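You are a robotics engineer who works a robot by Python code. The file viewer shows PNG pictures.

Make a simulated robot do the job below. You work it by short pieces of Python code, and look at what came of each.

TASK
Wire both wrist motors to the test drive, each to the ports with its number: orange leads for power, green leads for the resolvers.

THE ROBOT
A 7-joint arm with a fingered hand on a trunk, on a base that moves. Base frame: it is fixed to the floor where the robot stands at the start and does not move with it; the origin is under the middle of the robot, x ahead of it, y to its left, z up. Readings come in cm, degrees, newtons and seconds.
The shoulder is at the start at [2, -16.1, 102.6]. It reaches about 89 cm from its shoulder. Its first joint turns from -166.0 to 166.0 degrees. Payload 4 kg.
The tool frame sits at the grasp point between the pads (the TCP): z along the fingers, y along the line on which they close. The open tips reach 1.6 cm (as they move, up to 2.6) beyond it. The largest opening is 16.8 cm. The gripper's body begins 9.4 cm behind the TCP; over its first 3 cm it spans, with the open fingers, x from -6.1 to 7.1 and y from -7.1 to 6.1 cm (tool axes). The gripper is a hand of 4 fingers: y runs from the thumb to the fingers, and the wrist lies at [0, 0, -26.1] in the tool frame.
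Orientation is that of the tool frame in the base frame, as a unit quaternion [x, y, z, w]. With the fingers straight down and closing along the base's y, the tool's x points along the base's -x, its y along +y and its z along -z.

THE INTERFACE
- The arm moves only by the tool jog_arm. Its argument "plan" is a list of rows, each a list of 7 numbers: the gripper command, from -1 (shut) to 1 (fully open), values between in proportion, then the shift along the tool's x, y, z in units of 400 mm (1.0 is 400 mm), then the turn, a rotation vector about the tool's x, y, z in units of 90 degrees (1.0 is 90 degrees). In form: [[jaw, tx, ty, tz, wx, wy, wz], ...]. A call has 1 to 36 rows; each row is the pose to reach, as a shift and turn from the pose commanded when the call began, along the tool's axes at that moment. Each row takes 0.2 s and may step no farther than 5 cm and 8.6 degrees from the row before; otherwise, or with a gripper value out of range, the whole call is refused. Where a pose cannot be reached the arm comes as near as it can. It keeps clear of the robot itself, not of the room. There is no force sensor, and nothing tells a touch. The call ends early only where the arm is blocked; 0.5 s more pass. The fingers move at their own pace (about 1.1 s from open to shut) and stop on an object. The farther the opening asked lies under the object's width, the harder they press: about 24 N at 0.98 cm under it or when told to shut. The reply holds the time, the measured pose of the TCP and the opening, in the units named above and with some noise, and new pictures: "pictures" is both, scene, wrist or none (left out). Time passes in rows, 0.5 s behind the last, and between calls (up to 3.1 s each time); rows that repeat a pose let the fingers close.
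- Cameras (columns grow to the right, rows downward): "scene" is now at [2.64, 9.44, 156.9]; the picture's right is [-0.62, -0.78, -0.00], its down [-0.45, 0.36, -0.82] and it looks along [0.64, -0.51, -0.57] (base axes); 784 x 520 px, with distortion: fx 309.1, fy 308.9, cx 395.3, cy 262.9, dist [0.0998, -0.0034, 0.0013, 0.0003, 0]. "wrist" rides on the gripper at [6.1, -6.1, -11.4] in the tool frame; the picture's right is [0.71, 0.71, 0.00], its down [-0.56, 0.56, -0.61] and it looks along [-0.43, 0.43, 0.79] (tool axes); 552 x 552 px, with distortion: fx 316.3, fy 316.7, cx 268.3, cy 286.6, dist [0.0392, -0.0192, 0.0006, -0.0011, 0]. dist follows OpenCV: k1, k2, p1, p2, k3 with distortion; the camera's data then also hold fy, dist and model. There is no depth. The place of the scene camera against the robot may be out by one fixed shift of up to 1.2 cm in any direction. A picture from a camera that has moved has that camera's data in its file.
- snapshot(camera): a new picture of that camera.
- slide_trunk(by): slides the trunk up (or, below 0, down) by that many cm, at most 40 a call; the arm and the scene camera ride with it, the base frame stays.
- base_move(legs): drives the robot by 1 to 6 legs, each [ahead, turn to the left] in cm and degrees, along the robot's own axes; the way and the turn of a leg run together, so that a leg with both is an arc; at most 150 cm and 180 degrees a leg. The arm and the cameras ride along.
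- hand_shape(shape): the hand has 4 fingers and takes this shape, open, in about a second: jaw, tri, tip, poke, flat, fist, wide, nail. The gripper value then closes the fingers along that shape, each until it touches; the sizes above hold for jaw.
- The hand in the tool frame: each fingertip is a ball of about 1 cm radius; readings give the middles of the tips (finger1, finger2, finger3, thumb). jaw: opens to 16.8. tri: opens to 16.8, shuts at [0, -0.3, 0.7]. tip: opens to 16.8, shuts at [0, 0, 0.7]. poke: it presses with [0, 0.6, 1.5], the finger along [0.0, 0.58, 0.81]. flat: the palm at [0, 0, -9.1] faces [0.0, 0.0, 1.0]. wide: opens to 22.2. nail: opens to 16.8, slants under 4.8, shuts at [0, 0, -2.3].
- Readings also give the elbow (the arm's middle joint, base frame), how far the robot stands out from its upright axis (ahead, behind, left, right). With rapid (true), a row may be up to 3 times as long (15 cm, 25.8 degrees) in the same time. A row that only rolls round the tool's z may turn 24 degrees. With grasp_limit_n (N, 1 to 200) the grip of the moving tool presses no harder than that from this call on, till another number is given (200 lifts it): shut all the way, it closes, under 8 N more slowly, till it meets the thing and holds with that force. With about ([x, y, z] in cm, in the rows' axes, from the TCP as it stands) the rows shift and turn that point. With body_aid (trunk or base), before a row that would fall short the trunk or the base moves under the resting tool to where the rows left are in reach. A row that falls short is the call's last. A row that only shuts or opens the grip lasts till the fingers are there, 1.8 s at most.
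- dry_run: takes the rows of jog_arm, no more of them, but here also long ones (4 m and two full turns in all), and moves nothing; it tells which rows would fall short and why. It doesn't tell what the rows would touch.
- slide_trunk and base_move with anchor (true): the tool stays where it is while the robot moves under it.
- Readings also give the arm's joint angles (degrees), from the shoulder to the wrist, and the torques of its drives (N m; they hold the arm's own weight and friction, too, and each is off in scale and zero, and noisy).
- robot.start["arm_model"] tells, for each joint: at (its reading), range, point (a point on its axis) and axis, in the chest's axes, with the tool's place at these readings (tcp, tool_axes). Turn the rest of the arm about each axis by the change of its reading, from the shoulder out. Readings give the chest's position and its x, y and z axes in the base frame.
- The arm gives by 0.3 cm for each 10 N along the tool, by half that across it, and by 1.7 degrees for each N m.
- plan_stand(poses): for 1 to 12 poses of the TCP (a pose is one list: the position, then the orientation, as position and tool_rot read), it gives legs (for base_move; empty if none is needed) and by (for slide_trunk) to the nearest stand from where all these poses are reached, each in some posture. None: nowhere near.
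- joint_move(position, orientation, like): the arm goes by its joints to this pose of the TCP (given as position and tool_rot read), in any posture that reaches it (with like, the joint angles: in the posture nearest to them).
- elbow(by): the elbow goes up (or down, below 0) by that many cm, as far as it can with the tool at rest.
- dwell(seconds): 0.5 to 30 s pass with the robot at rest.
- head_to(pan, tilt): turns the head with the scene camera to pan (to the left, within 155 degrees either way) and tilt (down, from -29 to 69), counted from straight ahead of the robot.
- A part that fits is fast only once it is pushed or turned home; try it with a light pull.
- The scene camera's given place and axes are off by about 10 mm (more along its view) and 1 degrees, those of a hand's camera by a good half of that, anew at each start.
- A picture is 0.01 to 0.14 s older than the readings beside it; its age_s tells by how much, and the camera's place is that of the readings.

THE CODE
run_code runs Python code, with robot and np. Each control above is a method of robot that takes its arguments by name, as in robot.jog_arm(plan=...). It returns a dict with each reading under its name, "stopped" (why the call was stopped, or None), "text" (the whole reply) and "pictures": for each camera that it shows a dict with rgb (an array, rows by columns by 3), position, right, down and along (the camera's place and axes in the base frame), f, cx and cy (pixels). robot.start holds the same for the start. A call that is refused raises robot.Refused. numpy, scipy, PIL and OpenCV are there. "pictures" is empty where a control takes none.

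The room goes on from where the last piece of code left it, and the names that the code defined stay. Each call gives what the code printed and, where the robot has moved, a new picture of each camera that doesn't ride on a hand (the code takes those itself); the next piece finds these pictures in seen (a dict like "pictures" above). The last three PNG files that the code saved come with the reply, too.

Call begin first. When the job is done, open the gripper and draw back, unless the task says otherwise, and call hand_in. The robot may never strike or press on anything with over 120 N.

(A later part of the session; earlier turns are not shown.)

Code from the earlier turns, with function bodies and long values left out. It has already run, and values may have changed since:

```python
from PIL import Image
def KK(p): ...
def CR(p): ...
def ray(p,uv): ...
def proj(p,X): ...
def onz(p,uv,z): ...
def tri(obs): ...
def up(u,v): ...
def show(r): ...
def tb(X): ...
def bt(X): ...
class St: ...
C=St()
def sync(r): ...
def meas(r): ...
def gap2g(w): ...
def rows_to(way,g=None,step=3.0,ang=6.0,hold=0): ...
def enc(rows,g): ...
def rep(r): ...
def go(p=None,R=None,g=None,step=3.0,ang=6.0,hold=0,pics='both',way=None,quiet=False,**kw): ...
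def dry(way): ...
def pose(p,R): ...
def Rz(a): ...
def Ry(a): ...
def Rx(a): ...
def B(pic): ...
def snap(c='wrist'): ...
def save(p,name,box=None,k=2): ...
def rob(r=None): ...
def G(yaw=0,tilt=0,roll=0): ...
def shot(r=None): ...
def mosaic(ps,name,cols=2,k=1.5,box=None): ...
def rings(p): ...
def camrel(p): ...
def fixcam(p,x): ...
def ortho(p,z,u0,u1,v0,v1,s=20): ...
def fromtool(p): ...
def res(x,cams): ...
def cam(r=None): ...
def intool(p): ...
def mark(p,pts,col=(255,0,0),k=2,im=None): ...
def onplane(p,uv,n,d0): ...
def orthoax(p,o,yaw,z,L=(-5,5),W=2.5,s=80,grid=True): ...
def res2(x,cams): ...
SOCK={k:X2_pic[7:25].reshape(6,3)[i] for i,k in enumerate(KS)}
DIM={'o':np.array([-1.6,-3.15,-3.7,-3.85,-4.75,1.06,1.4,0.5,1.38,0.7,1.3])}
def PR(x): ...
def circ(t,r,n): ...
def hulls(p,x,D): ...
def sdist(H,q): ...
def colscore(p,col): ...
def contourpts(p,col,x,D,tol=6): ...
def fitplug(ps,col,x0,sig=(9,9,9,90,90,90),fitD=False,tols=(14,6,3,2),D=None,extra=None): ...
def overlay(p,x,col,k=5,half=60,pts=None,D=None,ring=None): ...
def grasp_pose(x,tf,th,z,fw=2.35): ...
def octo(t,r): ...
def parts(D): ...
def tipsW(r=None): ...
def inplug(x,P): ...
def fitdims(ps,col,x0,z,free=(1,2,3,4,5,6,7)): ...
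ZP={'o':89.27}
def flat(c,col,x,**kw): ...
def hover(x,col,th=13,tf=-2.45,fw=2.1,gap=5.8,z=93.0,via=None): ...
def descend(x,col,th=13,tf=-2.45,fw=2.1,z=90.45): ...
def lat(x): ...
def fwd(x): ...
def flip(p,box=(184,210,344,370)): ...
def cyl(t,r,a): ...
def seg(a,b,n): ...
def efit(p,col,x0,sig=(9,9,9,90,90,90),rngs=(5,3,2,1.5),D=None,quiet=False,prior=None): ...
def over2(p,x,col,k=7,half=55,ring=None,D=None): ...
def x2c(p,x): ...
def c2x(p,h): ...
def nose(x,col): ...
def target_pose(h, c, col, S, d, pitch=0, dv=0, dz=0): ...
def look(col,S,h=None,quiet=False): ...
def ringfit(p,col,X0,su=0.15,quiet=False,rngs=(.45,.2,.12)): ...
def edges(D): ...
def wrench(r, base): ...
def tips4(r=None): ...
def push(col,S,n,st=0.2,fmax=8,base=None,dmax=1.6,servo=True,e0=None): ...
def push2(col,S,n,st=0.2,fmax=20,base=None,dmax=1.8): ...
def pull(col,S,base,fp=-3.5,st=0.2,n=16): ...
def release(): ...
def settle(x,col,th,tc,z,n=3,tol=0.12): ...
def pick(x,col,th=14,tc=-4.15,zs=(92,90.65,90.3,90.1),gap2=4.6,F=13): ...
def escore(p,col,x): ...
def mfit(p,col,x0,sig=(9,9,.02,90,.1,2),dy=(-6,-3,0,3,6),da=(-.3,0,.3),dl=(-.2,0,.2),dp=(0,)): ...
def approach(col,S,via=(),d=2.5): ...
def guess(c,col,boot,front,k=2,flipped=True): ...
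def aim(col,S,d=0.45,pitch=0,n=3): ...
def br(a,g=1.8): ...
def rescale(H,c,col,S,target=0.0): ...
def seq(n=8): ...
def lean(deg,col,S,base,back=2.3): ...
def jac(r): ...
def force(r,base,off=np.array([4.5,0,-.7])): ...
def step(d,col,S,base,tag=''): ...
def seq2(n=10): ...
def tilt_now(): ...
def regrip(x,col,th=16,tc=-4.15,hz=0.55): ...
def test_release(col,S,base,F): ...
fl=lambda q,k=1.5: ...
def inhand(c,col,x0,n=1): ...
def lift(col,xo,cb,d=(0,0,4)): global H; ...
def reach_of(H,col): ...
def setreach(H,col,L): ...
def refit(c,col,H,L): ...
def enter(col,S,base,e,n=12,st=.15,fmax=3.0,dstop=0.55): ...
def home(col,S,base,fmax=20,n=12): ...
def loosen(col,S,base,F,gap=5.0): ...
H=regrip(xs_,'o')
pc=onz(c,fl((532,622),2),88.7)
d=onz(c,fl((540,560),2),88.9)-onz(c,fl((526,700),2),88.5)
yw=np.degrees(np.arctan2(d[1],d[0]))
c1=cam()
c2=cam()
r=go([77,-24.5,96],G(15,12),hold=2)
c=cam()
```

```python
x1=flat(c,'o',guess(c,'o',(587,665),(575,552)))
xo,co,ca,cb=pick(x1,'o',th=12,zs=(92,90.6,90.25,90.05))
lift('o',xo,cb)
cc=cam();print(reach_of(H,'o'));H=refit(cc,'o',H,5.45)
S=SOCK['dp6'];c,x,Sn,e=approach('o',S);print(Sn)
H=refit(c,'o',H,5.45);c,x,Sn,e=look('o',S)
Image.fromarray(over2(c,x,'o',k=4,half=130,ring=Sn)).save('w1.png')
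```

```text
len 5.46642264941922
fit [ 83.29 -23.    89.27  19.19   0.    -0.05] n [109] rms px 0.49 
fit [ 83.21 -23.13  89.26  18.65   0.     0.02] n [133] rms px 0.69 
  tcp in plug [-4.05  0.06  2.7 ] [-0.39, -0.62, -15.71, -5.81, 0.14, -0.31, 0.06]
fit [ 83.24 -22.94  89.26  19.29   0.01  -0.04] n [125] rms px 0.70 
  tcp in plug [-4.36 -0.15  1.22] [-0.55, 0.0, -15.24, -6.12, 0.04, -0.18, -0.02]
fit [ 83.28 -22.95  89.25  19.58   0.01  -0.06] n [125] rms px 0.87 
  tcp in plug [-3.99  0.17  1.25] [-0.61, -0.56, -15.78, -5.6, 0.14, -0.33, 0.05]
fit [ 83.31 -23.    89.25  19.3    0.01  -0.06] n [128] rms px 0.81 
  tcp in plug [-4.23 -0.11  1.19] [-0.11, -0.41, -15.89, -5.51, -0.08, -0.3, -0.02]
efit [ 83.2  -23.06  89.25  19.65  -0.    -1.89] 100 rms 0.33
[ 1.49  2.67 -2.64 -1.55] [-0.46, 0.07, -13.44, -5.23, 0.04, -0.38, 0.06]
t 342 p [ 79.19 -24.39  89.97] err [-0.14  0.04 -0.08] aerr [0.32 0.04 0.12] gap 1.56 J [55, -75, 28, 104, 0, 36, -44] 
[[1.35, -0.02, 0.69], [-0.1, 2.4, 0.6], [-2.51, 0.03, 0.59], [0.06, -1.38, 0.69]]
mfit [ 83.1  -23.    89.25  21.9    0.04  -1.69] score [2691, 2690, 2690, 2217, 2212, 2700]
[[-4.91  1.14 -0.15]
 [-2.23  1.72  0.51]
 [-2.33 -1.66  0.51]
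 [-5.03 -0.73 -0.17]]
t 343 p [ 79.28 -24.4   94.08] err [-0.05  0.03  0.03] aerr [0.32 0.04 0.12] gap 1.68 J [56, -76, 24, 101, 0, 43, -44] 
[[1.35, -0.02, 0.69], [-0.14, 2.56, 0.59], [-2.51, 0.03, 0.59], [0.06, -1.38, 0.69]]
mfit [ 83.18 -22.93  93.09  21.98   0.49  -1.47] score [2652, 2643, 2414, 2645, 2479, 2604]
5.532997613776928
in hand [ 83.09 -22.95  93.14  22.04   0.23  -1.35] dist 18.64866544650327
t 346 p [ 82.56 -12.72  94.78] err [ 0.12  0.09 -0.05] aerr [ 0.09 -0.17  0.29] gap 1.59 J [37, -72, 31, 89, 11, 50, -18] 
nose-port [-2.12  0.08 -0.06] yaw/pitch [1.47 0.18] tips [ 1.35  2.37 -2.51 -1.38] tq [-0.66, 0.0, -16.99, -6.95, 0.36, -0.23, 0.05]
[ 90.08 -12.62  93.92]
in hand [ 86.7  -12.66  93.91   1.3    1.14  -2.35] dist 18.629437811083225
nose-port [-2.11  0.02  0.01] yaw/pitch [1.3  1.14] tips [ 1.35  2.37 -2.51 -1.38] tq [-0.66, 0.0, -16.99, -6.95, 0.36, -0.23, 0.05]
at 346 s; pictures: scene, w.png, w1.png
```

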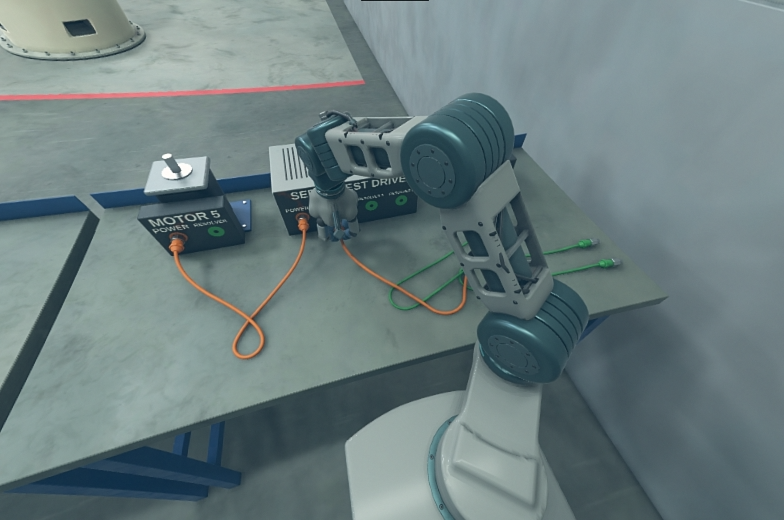

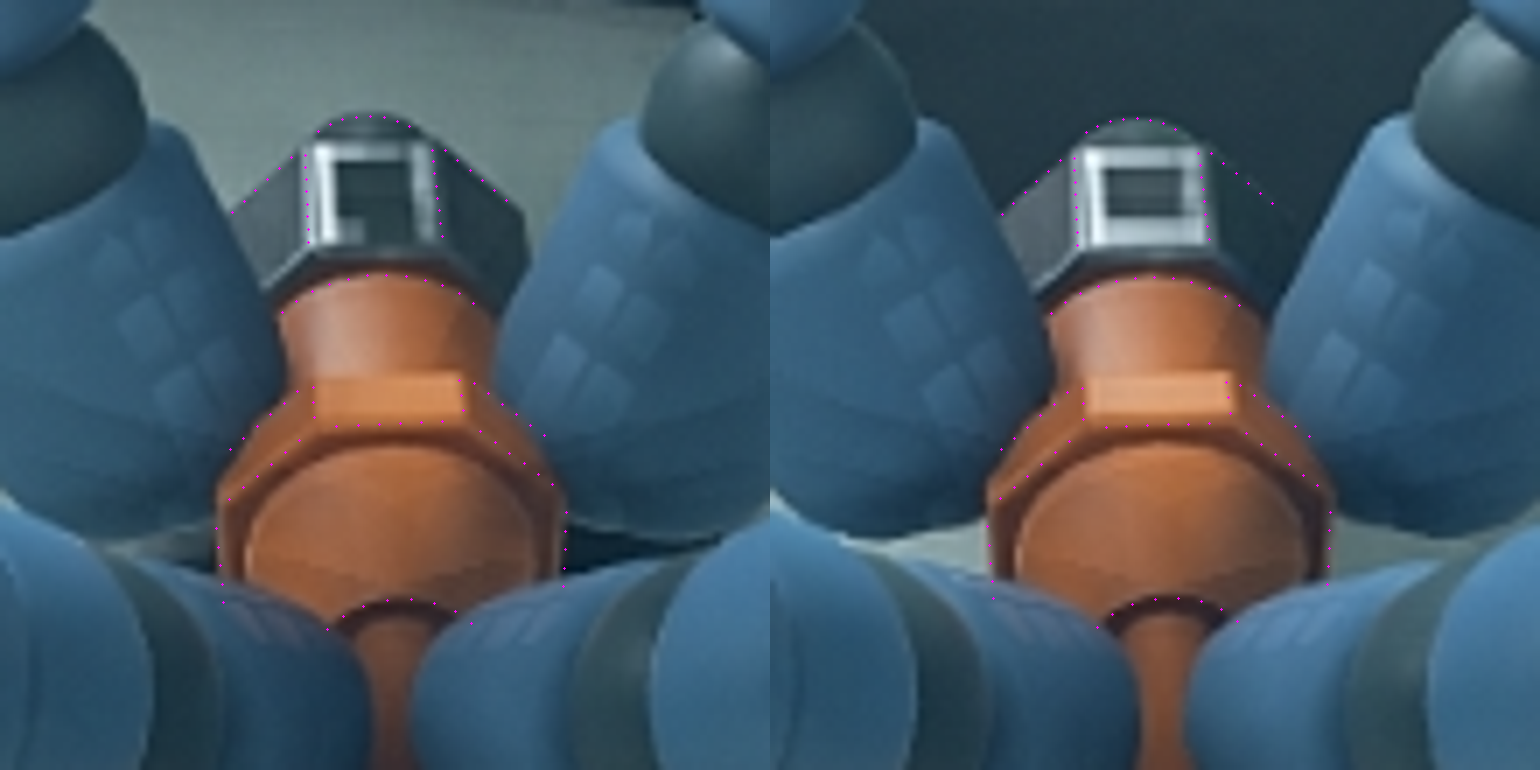

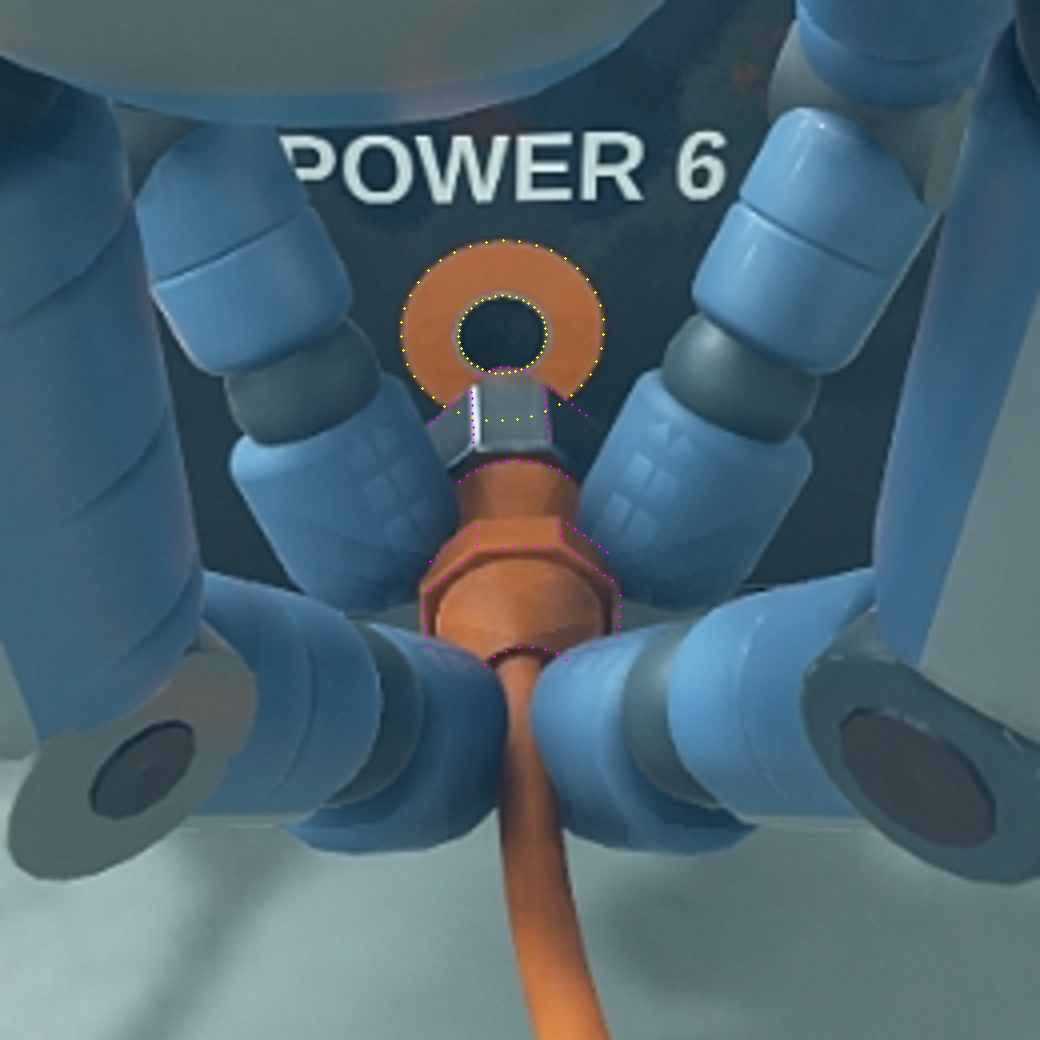

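```python
S=Sn*.6+S*.4
c,x,Sn,e=aim('o',S,pitch=0.5);S=(S+Sn)/2;print(S)
LOG=[c];base=np.array(C.r['joint torques'])
F,e=enter('o',S,base,e);seq()
```

```text
nose-port [-0.48 -0.12 -0.02] yaw/pitch [0.86 0.62] tips [ 1.35  2.37 -2.51 -1.38] tq [0.01, -0.61, -17.89, -6.5, 0.34, -0.32, 0.05]
nose-port [-0.6   0.    0.06] yaw/pitch [0.78 0.65] tips [ 1.35  2.51 -2.51 -1.38] tq [-0.1, -0.57, -18.03, -6.53, 0.33, -0.3, 0.08]
nose-port [-0.6   0.    0.06] yaw/pitch [0.78 0.65] tips [ 1.35  2.51 -2.51 -1.38] tq [-0.1, -0.57, -18.03, -6.53, 0.33, -0.3, 0.08]
[ 90.16 -12.66  93.89]
0 cmd [ 84.25 -12.69  94.87] nose [-0.53  0.04 -0.06] pitch 0.7 F [ 1.   0.4 -0.4] M [0.   0.2  0.04] [ 1.35  2.51 -2.51 -1.38]
    by ring [-0.53 -0.02  0.03]
1 cmd [ 84.4  -12.67  94.85] nose [-0.3  -0.01  0.03] pitch 0.6 F [ 0.7  0.1 -0.1] M [-0.09  0.17  0.01] [ 1.35  2.51 -2.51 -1.38]
    by ring [-0.3   0.04 -0.01]
2 cmd [ 84.55 -12.69  94.86] nose [-0.32 -0.05  0.09] pitch 0.6 F [ 0.8  0.6 -0.1] M [-0.08  0.24  0.01] [ 1.35  2.51 -2.51 -1.38]
    by ring [-0.32  0.01  0.14]
3 cmd [ 84.7  -12.69  94.79] nose [-0.07  0.01  0.04] pitch 0.7 F [ 0.8  0.3 -0.1] M [-0.    0.24  0.06] [ 1.35  2.51 -2.51 -1.38]
4 cmd [ 84.85 -12.69  94.79] nose [-0.   -0.01  0.02] pitch 0.7 F [ 0.9 -0.4 -0.6] M [-0.01  0.09  0.03] [ 1.35  2.39 -2.51 -1.38]
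5 cmd [ 85.   -12.68  94.79] nose [ 0.17  0.04 -0.03] pitch 0.7 F [ 3.  -0.7 -0.3] M [-0.08  0.2   0.01] [ 1.35  2.39 -2.51 -1.38]
6 cmd [ 85.15 -12.68  94.79] nose [0.29 0.   0.08] pitch 0.6 F [ 4.3 -0.8  0.1] M [-0.13  0.28  0.01] [ 1.35  2.39 -2.51 -1.38]
at 352 s; pictures: scene, w.png
```

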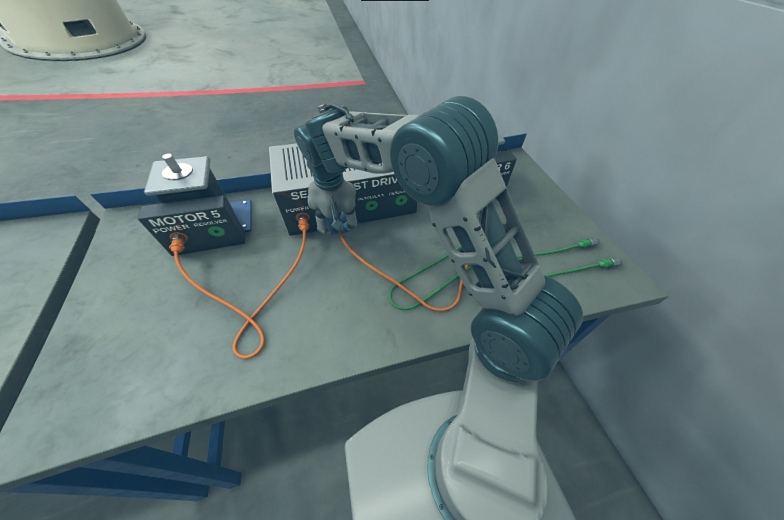

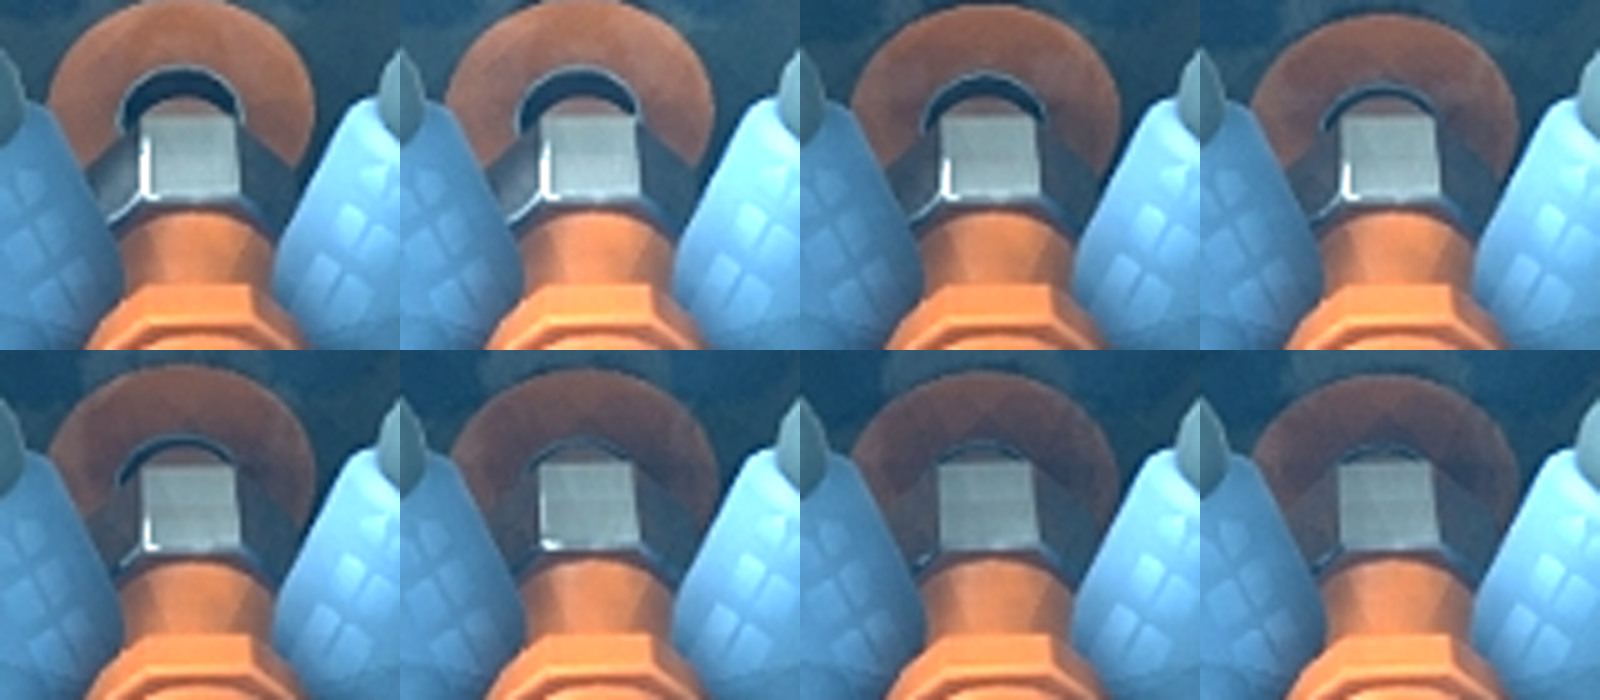

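```python
print(tilt_now())
F,e=home('o',S,base,fmax=18,n=14);seq2()
```

```text
11.467208451542275
 cmd [ 85.35 -12.68  94.79] nose [ 0.42 -0.06 -0.11] pitch 0.6 F [ 4.1 -0.9 -0.1] M [-0.15  0.21 -0.02] [ 1.35  2.39 -2.51 -1.38]
 cmd [ 85.55 -12.67  94.79] nose [ 0.6  -0.03 -0.05] pitch 0.6 F [ 5.9 -0.8  0.8] M [-0.06  0.24  0.06] [ 1.35  2.39 -2.38 -1.38]
 cmd [ 85.75 -12.67  94.79] nose [ 0.77 -0.03 -0.01] pitch 0.3 F [ 7.3 -0.3  1.2] M [-0.11  0.21 -0.  ] [ 1.35  2.39 -2.38 -1.38]
 cmd [ 85.95 -12.66  94.79] nose [ 0.86  0.12 -0.14] pitch -0.1 F [10.8 -1.4  0.5] M [-0.2   0.16 -0.07] [ 1.35  2.39 -2.38 -1.38]
 cmd [ 86.15 -12.66  94.79] nose [ 0.73  0.04 -0.08] pitch -0.2 F [12.1 -1.2  1.7] M [-0.26  0.2  -0.01] [ 1.35  2.39 -2.38 -1.38]
 cmd [ 86.35 -12.66  94.79] nose [ 1.16  0.04 -0.08] pitch -0.1 F [11.8 -1.3  0.8] M [-0.15  0.03 -0.08] [ 1.35  2.39 -2.38 -1.38]
 cmd [ 86.55 -12.65  94.79] nose [ 1.11  0.17 -0.03] pitch 0.1 F [13.5 -0.9  1.4] M [-0.19  0.03 -0.12] [ 1.35  2.3  -2.38 -1.38]
 cmd [ 86.75 -12.65  94.79] nose [ 1.25  0.02 -0.06] pitch 0.4 F [17.1  0.2  1.9] M [-0.19  0.12 -0.27] [ 1.35  2.26 -2.38 -1.38]
 cmd [ 86.95 -12.64  94.79] nose [ 1.2   0.04 -0.01] pitch 0.5 F [19.2  0.5  2.4] M [-0.17  0.16 -0.37] [ 1.35  2.26 -2.38 -1.38]
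at 357 s; pictures: scene, w.png
```

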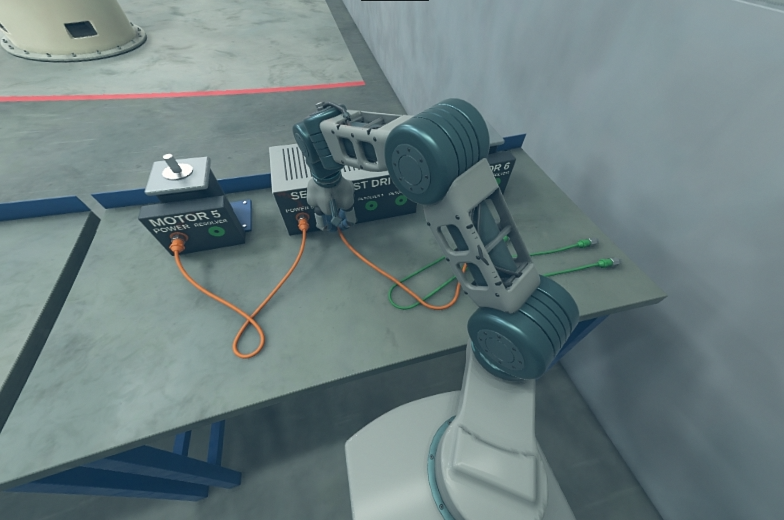

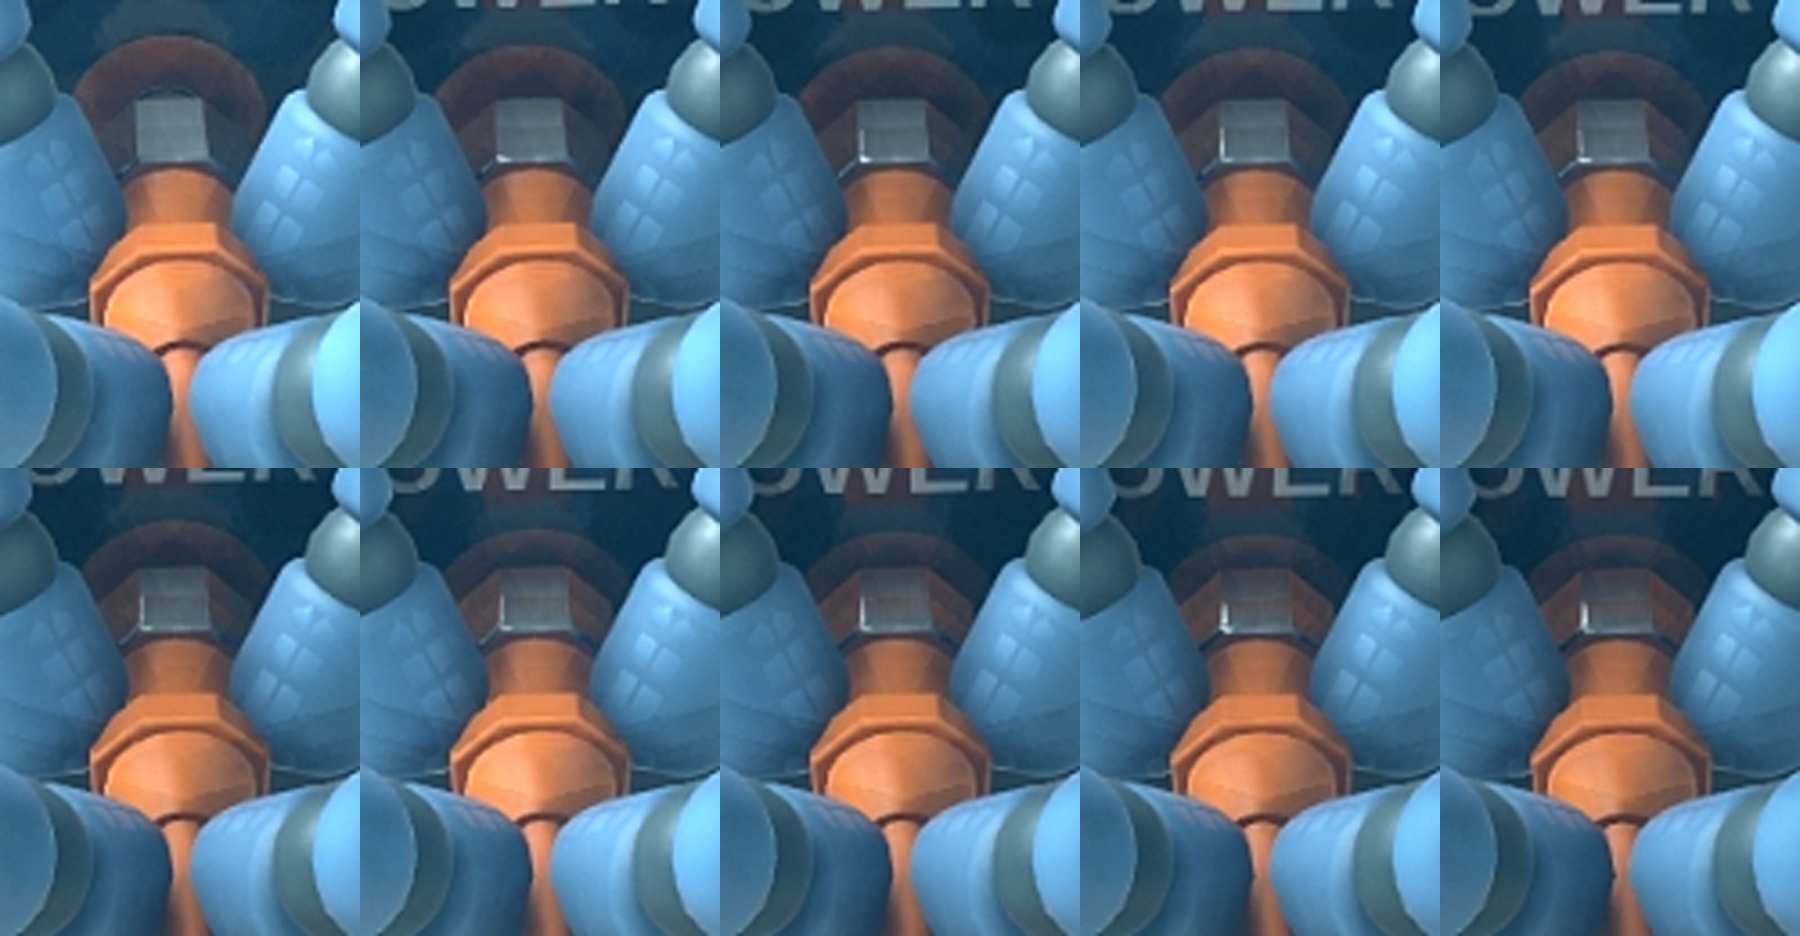

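```python
xs_=loosen('o',S,base,F)
H=regrip(xs_,'o',th=17)
F,e=home('o',S,base,fmax=17);seq2()
```

```text
cmd [ 85.88 -12.66  94.79] nose [ 1.11 -0.05 -0.03] pitch 0.6 F [ 2.  -0.4  2.7] M [-0.08  0.09 -0.31] [ 1.35  2.33 -2.38 -1.38]
mfit [ 89.85 -12.73  93.91   1.05   2.18  -2.12] score [2274, 2276, 2274, 2273, 2199, 2274]
mfit [ 89.9  -12.58  93.93   1.31   2.5   -2.37] score [2127, 2127, 1834, 2135, 2127, 2136]
[-4.   -0.02  0.59] [ 1.07  0.42 -1.23]
mfit [ 89.88 -12.5   93.97   1.26   2.33  -2.08] score [2062, 2061, 2061, 2061, 1621, 1916]
[-4.02 -0.16  0.46] [ 0.4  -0.16 -0.75]
[ 1.41  2.63 -2.48 -1.43]
[[1.22, -0.04, 0.74], [-0.03, 2.53, 0.59], [-2.48, 0.09, 0.65], [-0.03, -1.3, 0.67]] [ 1.66 -0.02  0.12 -0.11  0.11  0.02]
mfit [ 89.98 -12.49  93.95   0.24   2.43  -1.95] score [2123, 2124, 2094, 2094, 1860, 2088]
 cmd [ 85.93 -12.73  94.39] nose [ 1.14 -0.03  0.02] pitch 2.3 F [ 4.6  0.2 -0.4] M [-0.08  0.14 -0.  ] [ 1.27  2.53 -2.48 -1.3 ]
 cmd [ 86.13 -12.72  94.39] nose [1.22 0.05 0.01] pitch 2.1 F [ 5.6 -0.4  1.1] M [-0.09  0.1   0.04] [ 1.27  2.53 -2.34 -1.3 ]
 cmd [ 86.33 -12.72  94.39] nose [ 1.2  -0.12 -0.04] pitch 1.9 F [9.1 0.  1.6] M [-0.13  0.12  0.01] [ 1.27  2.38 -2.34 -1.3 ]
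 cmd [ 86.53 -12.71  94.39] nose [ 1.31 -0.06  0.04] pitch 1.8 F [12.3  0.5  1.8] M [-0.23  0.13 -0.04] [ 1.27  2.38 -2.34 -1.3 ]
 cmd [ 86.73 -12.71  94.39] nose [ 1.34 -0.06  0.02] pitch 1.7 F [16.2  0.8  0.8] M [-0.22  0.12 -0.04] [ 1.27  2.38 -2.34 -1.3 ]
 cmd [ 86.93 -12.71  94.39] nose [ 1.24 -0.08 -0.04] pitch 1.6 F [18.5  0.7  0.5] M [-0.24  0.15 -0.06] [ 1.27  2.38 -2.34 -1.3 ]
at 368 s; pictures: scene, w.png
```

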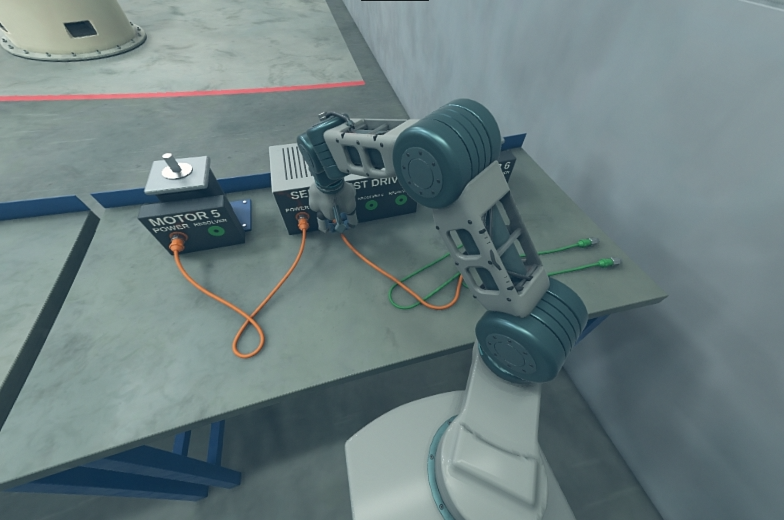

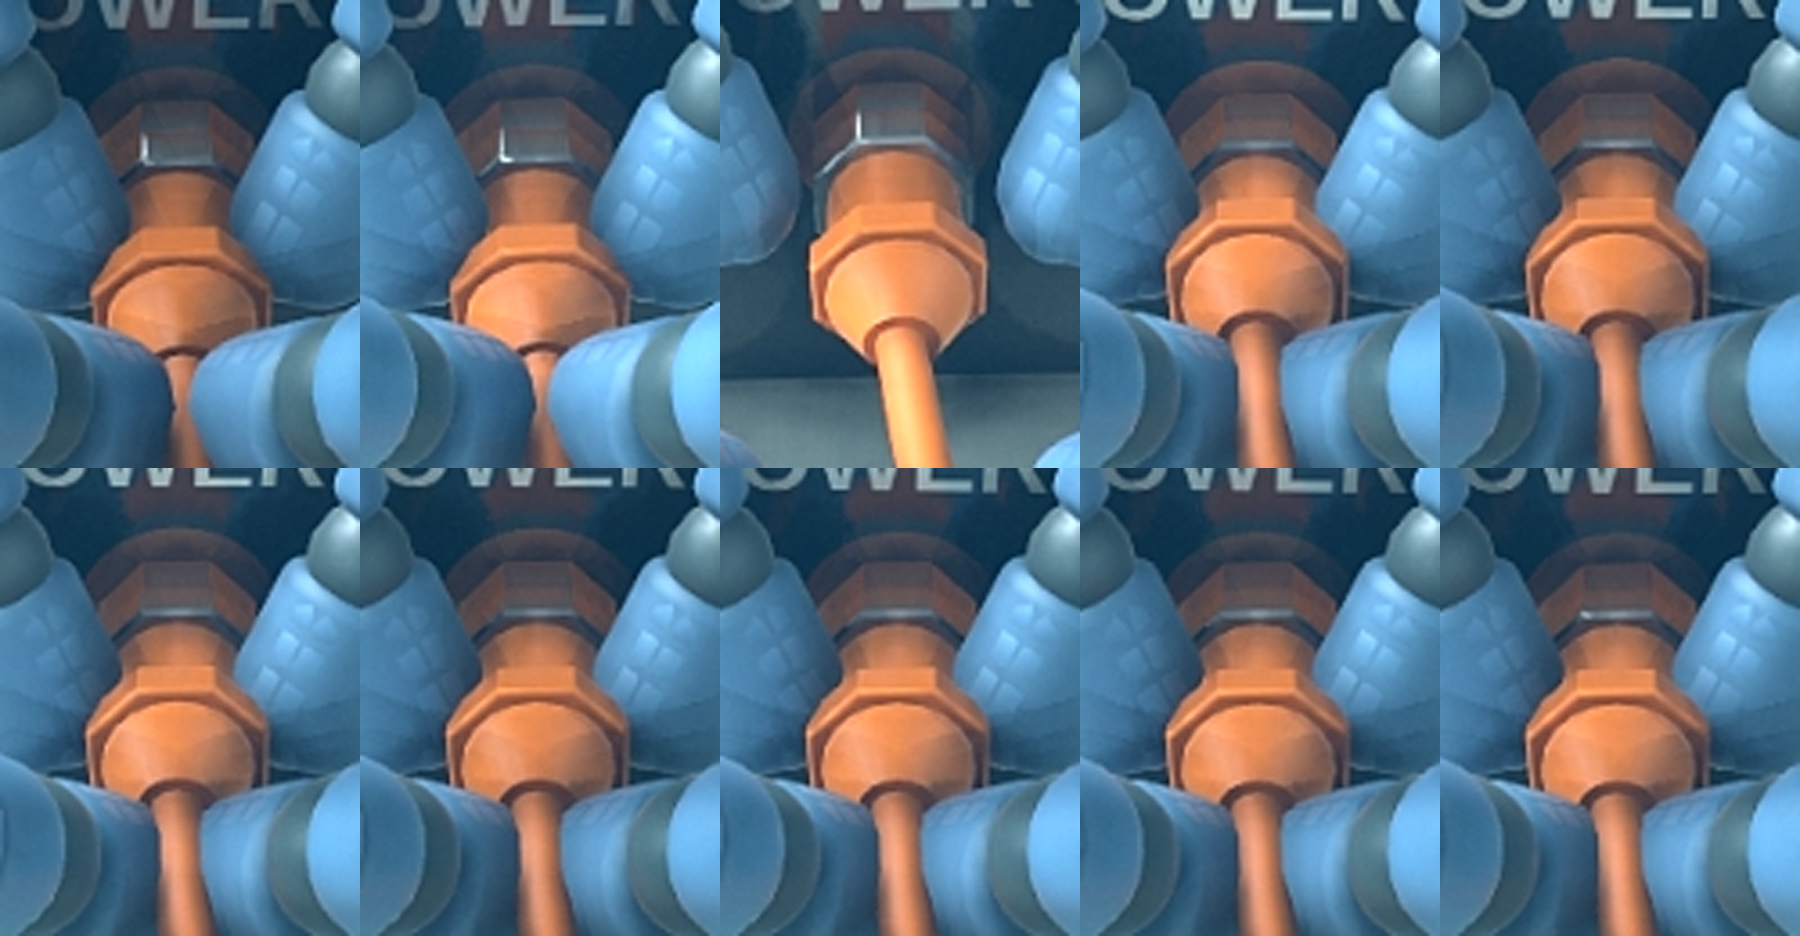

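```python
test_release('o',S,base,F)
VV=[]
r=go(way=[([78,-18,104],G(0,10)),([62,-36,101],G(-60,0))],g=1,hold=2);VV.append(cam())
r=go([62,-47,99],G(-80,0),hold=2);VV.append(cam())
r=go([62,-70,99],G(-90,0),hold=2);VV.append(cam())
r=go([58,-77,97],G(-20,0),hold=2);VV.append(cam())
mosaic([p['rgb'][::-1,::-1].copy() for p in VV],'w1.png',k=1.7)
```

```text
cmd [ 85.97 -12.73  94.39] nose [ 1.32 -0.06  0.2 ] pitch 2.3 F [ 3.4  1.  -0.8] M [-0.05 -0.05 -0.07] [ 1.27  2.38 -2.34 -1.3 ]
 cmd [ 85.77 -12.73  94.39] nose [1.32 0.02 0.13] pitch 2.5 F [-0.1  1.  -1.2] M [-0.07  0.07 -0.  ] [ 1.27  2.53 -2.53 -1.3 ]
 cmd [ 85.57 -12.73  94.39] nose [ 1.34 -0.18  0.14] pitch 2.7 F [-4.1  0.4 -1.7] M [0.03 0.14 0.06] [ 1.27  2.53 -2.53 -1.3 ]
 cmd [ 86.32 -12.72  94.39] nose [ 1.36 -0.02 -0.03] pitch 2.0 F [ 8.4  1.1 -1.6] M [-0.15  0.26 -0.  ] [ 1.27  2.38 -2.42 -1.3 ]
 cmd [ 85.86 -12.73  94.39] nose [ 1.27  0.01 -0.02] pitch 2.5 F [ 1.9  0.4 -1. ] M [-0.05  0.11 -0.  ] [ 1.27  2.52 -2.42 -1.3 ]
held True
t 375 p [ 84.03 -12.8   99.47] err [-0.03 -0.04  0.08] aerr [ 0.05 -0.13  0.02] gap 5.39 J [36, -72, 26, 88, 16, 51, -23] 
t 379 p [ 62.07 -36.09 100.76] err [ 0.07 -0.09 -0.24] aerr [ 0.33 -0.16 -0.26] gap 16.77 J [65, -76, -7, 124, 0, 62, 27] 
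t 380 p [ 61.93 -47.07  98.74] err [-0.07 -0.07 -0.26] aerr [ 0.2  -0.28  0.07] gap 16.77 J [72, -63, -1, 122, 0, 58, 26] 
t 383 p [ 62.13 -70.02  98.7 ] err [ 0.13 -0.02 -0.3 ] aerr [0.2  0.12 0.24] gap 16.77 J [80, -39, 24, 90, 0, 67, 4] 
t 385 p [ 58.07 -77.06  96.75] err [ 0.07 -0.06 -0.25] aerr [0.26 0.01 0.19] gap 16.77 J [87, -38, 33, 79, 0, 68, -74]
at 385 s; pictures: scene, w.png, w1.png
```

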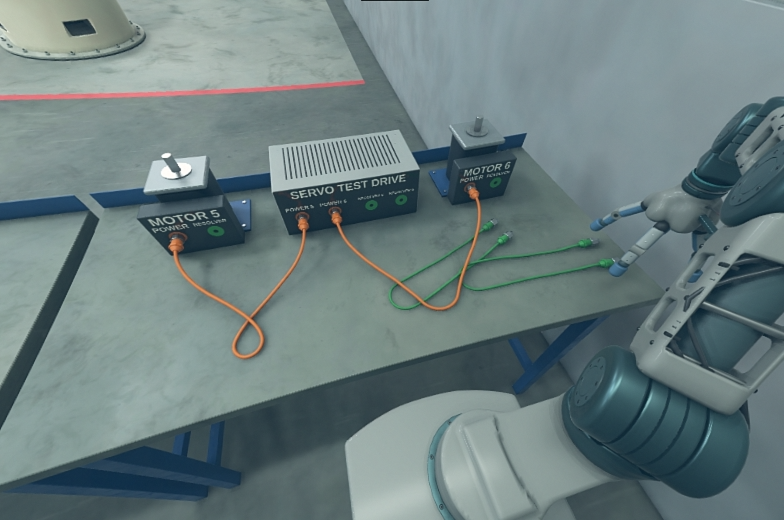

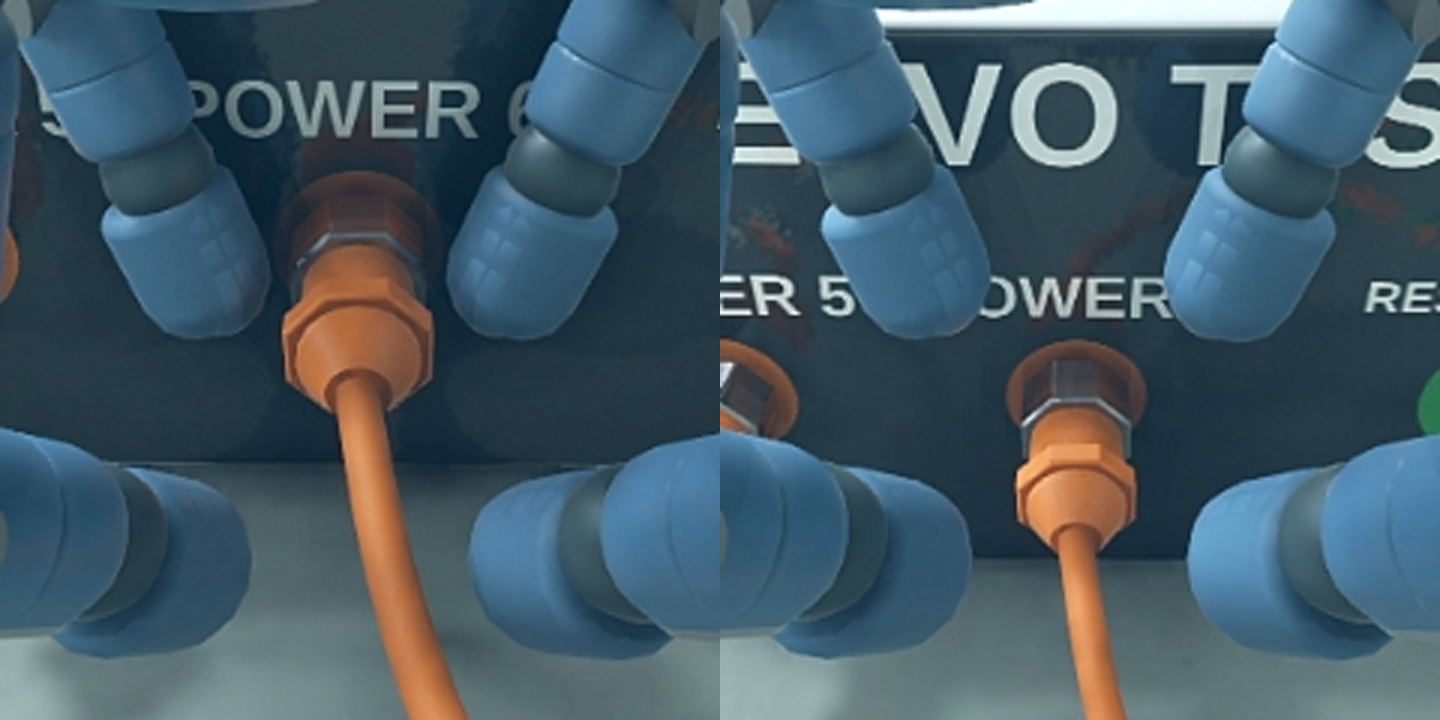

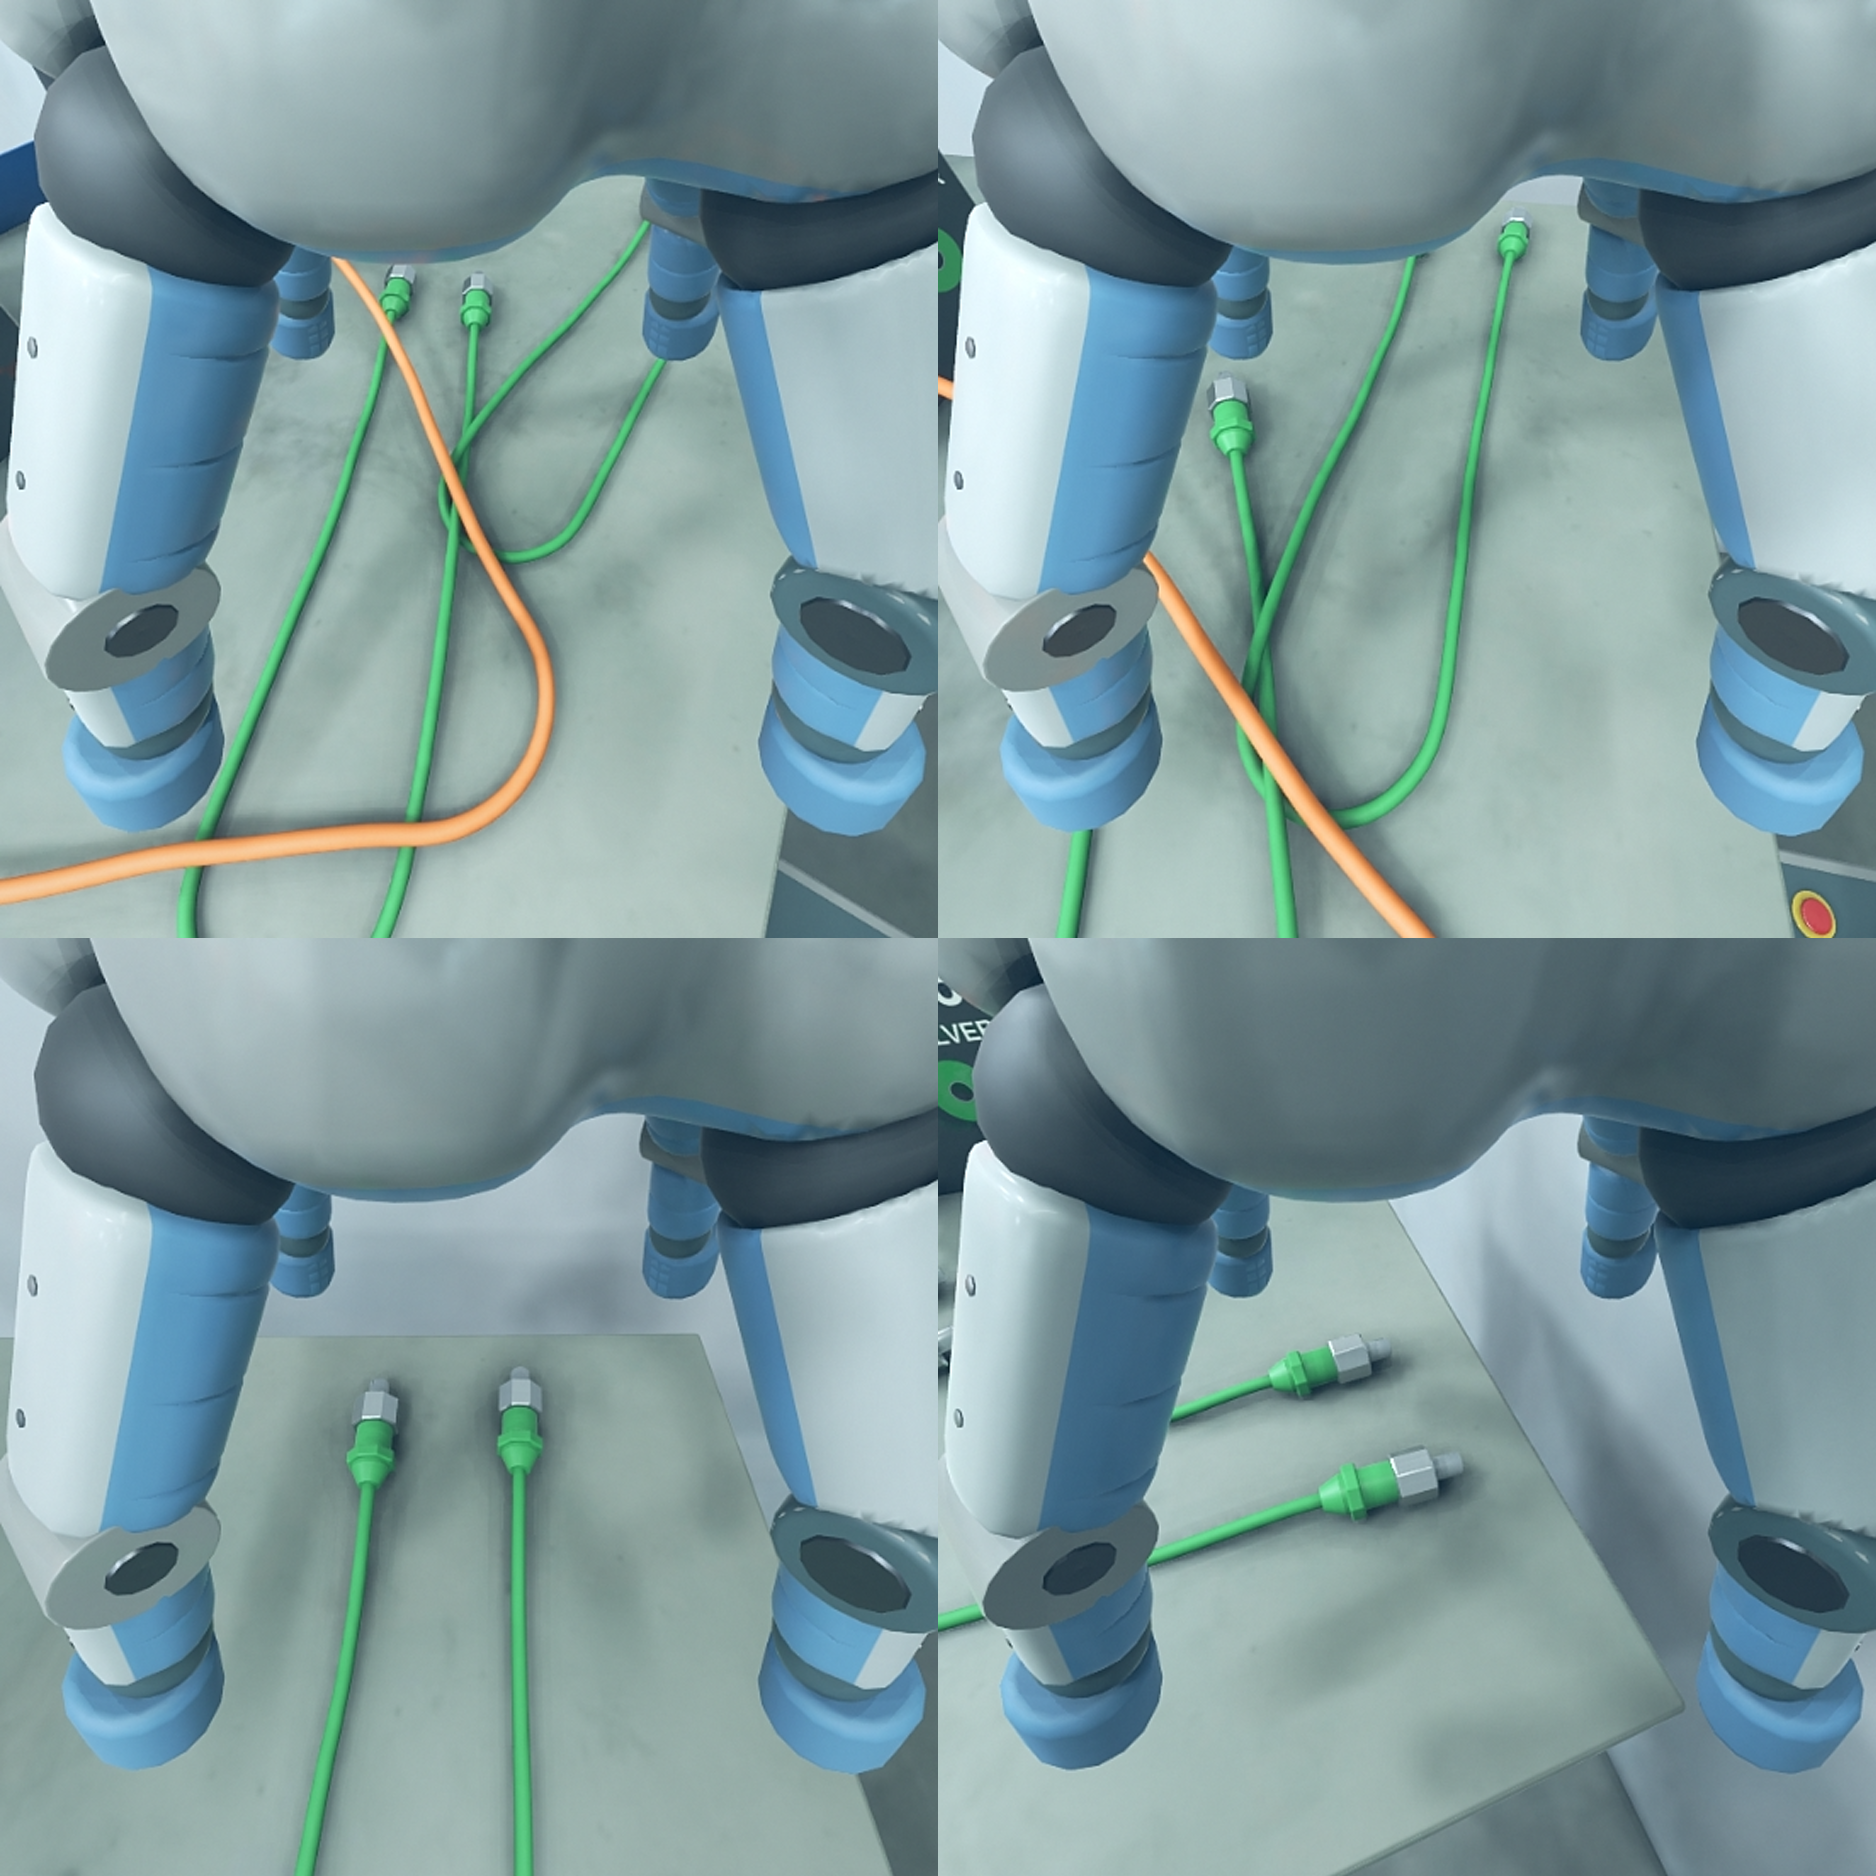

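```python
ZP['g']=89.05
DIM['g']=np.array([-1.55,-3.0,-3.5,-3.7,-4.6,.82,1.1,.38,1.1,.5,1.2])
xH1=flat(VV[2],'g',guess(VV[2],'g',(367,1485-938),(377,1395-938),1.7));xH2=flat(VV[2],'g',guess(VV[2],'g',(519,1470-938),(520,1385-938),1.7))
p,R=grasp_pose(xH1,-3,0,93,0)
r=go(way=[([p[0],p[1],97],G(-10,0)),([p[0],p[1],92.5],G(-10,0))],g=gap2g(12),hold=2);g1=cam()
p,R=grasp_pose(xH1,-4,11,92.3,0)
r=go(way=[(C.p+[0,0,3],C.R),(p+[0,0,3],R)],g=gap2g(5.4));r=go(p,R,hold=2);g2=cam()
GV=[g1,g2,VV[2],VV[3]]
x=fitplug(GV,'g',xH1,sig=(9,9,9,90,.1,1),fitD=True,tols=(6,3,2))
Dg,xs=fitdims(GV,'g',xH1,89.05)
mosaic([overlay(p,x,'g',D=Dg,half=60) for p,x in zip(GV,xs)],'w.png',k=1.2)
```

```text
len 5.0387562131837464
fit [ 67.42 -77.13  89.05 -88.02  -0.    -0.01] n [95] rms px 0.59 
len 4.946272908973729
fit [ 60.31 -77.95  89.05 -91.89  -0.     0.09] n [91] rms px 0.67 
t 387 p [ 67.37 -74.16  92.29] err [ 0.06 -0.04 -0.21] aerr [ 0.36 -0.   -0.27] gap 12.2 J [79, -38, 43, 71, -1, 66, -75] 
t 391 p [ 67.59 -73.31  95.09] err [ 0.31 -0.18 -0.21] aerr [-0.1  -0.07 -0.17] gap 5.35 J [78, -45, 32, 85, 16, 55, -3] 
t 392 p [ 67.39 -73.14  92.05] err [ 0.11 -0.01 -0.25] aerr [-0.1  -0.06 -0.06] gap 5.35 J [78, -45, 35, 87, 14, 50, -2] 
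fit [ 67.56 -77.26  88.89 -87.39  -0.    -0.09] n [144, 126, 94, 95] rms px 0.86 [-1.55 -3.05 -3.57 -3.77 -4.53  0.84  1.14  0.56  1.1   0.5   1.2 ]
[-1.55 -3.02 -3.56 -3.81 -4.64  0.83  1.12  0.48  1.1   0.5   1.2 ] [[ 67.54 -77.21  89.05 -87.21   0.     0.  ]
 [ 67.55 -77.08  89.05 -87.45   0.     0.  ]
 [ 67.43 -77.16  89.05 -87.81   0.     0.  ]
 [ 67.31 -77.31  89.05 -86.57   0.     0.  ]] 0.2944141331731269
at 391 s; pictures: scene, w.png
```

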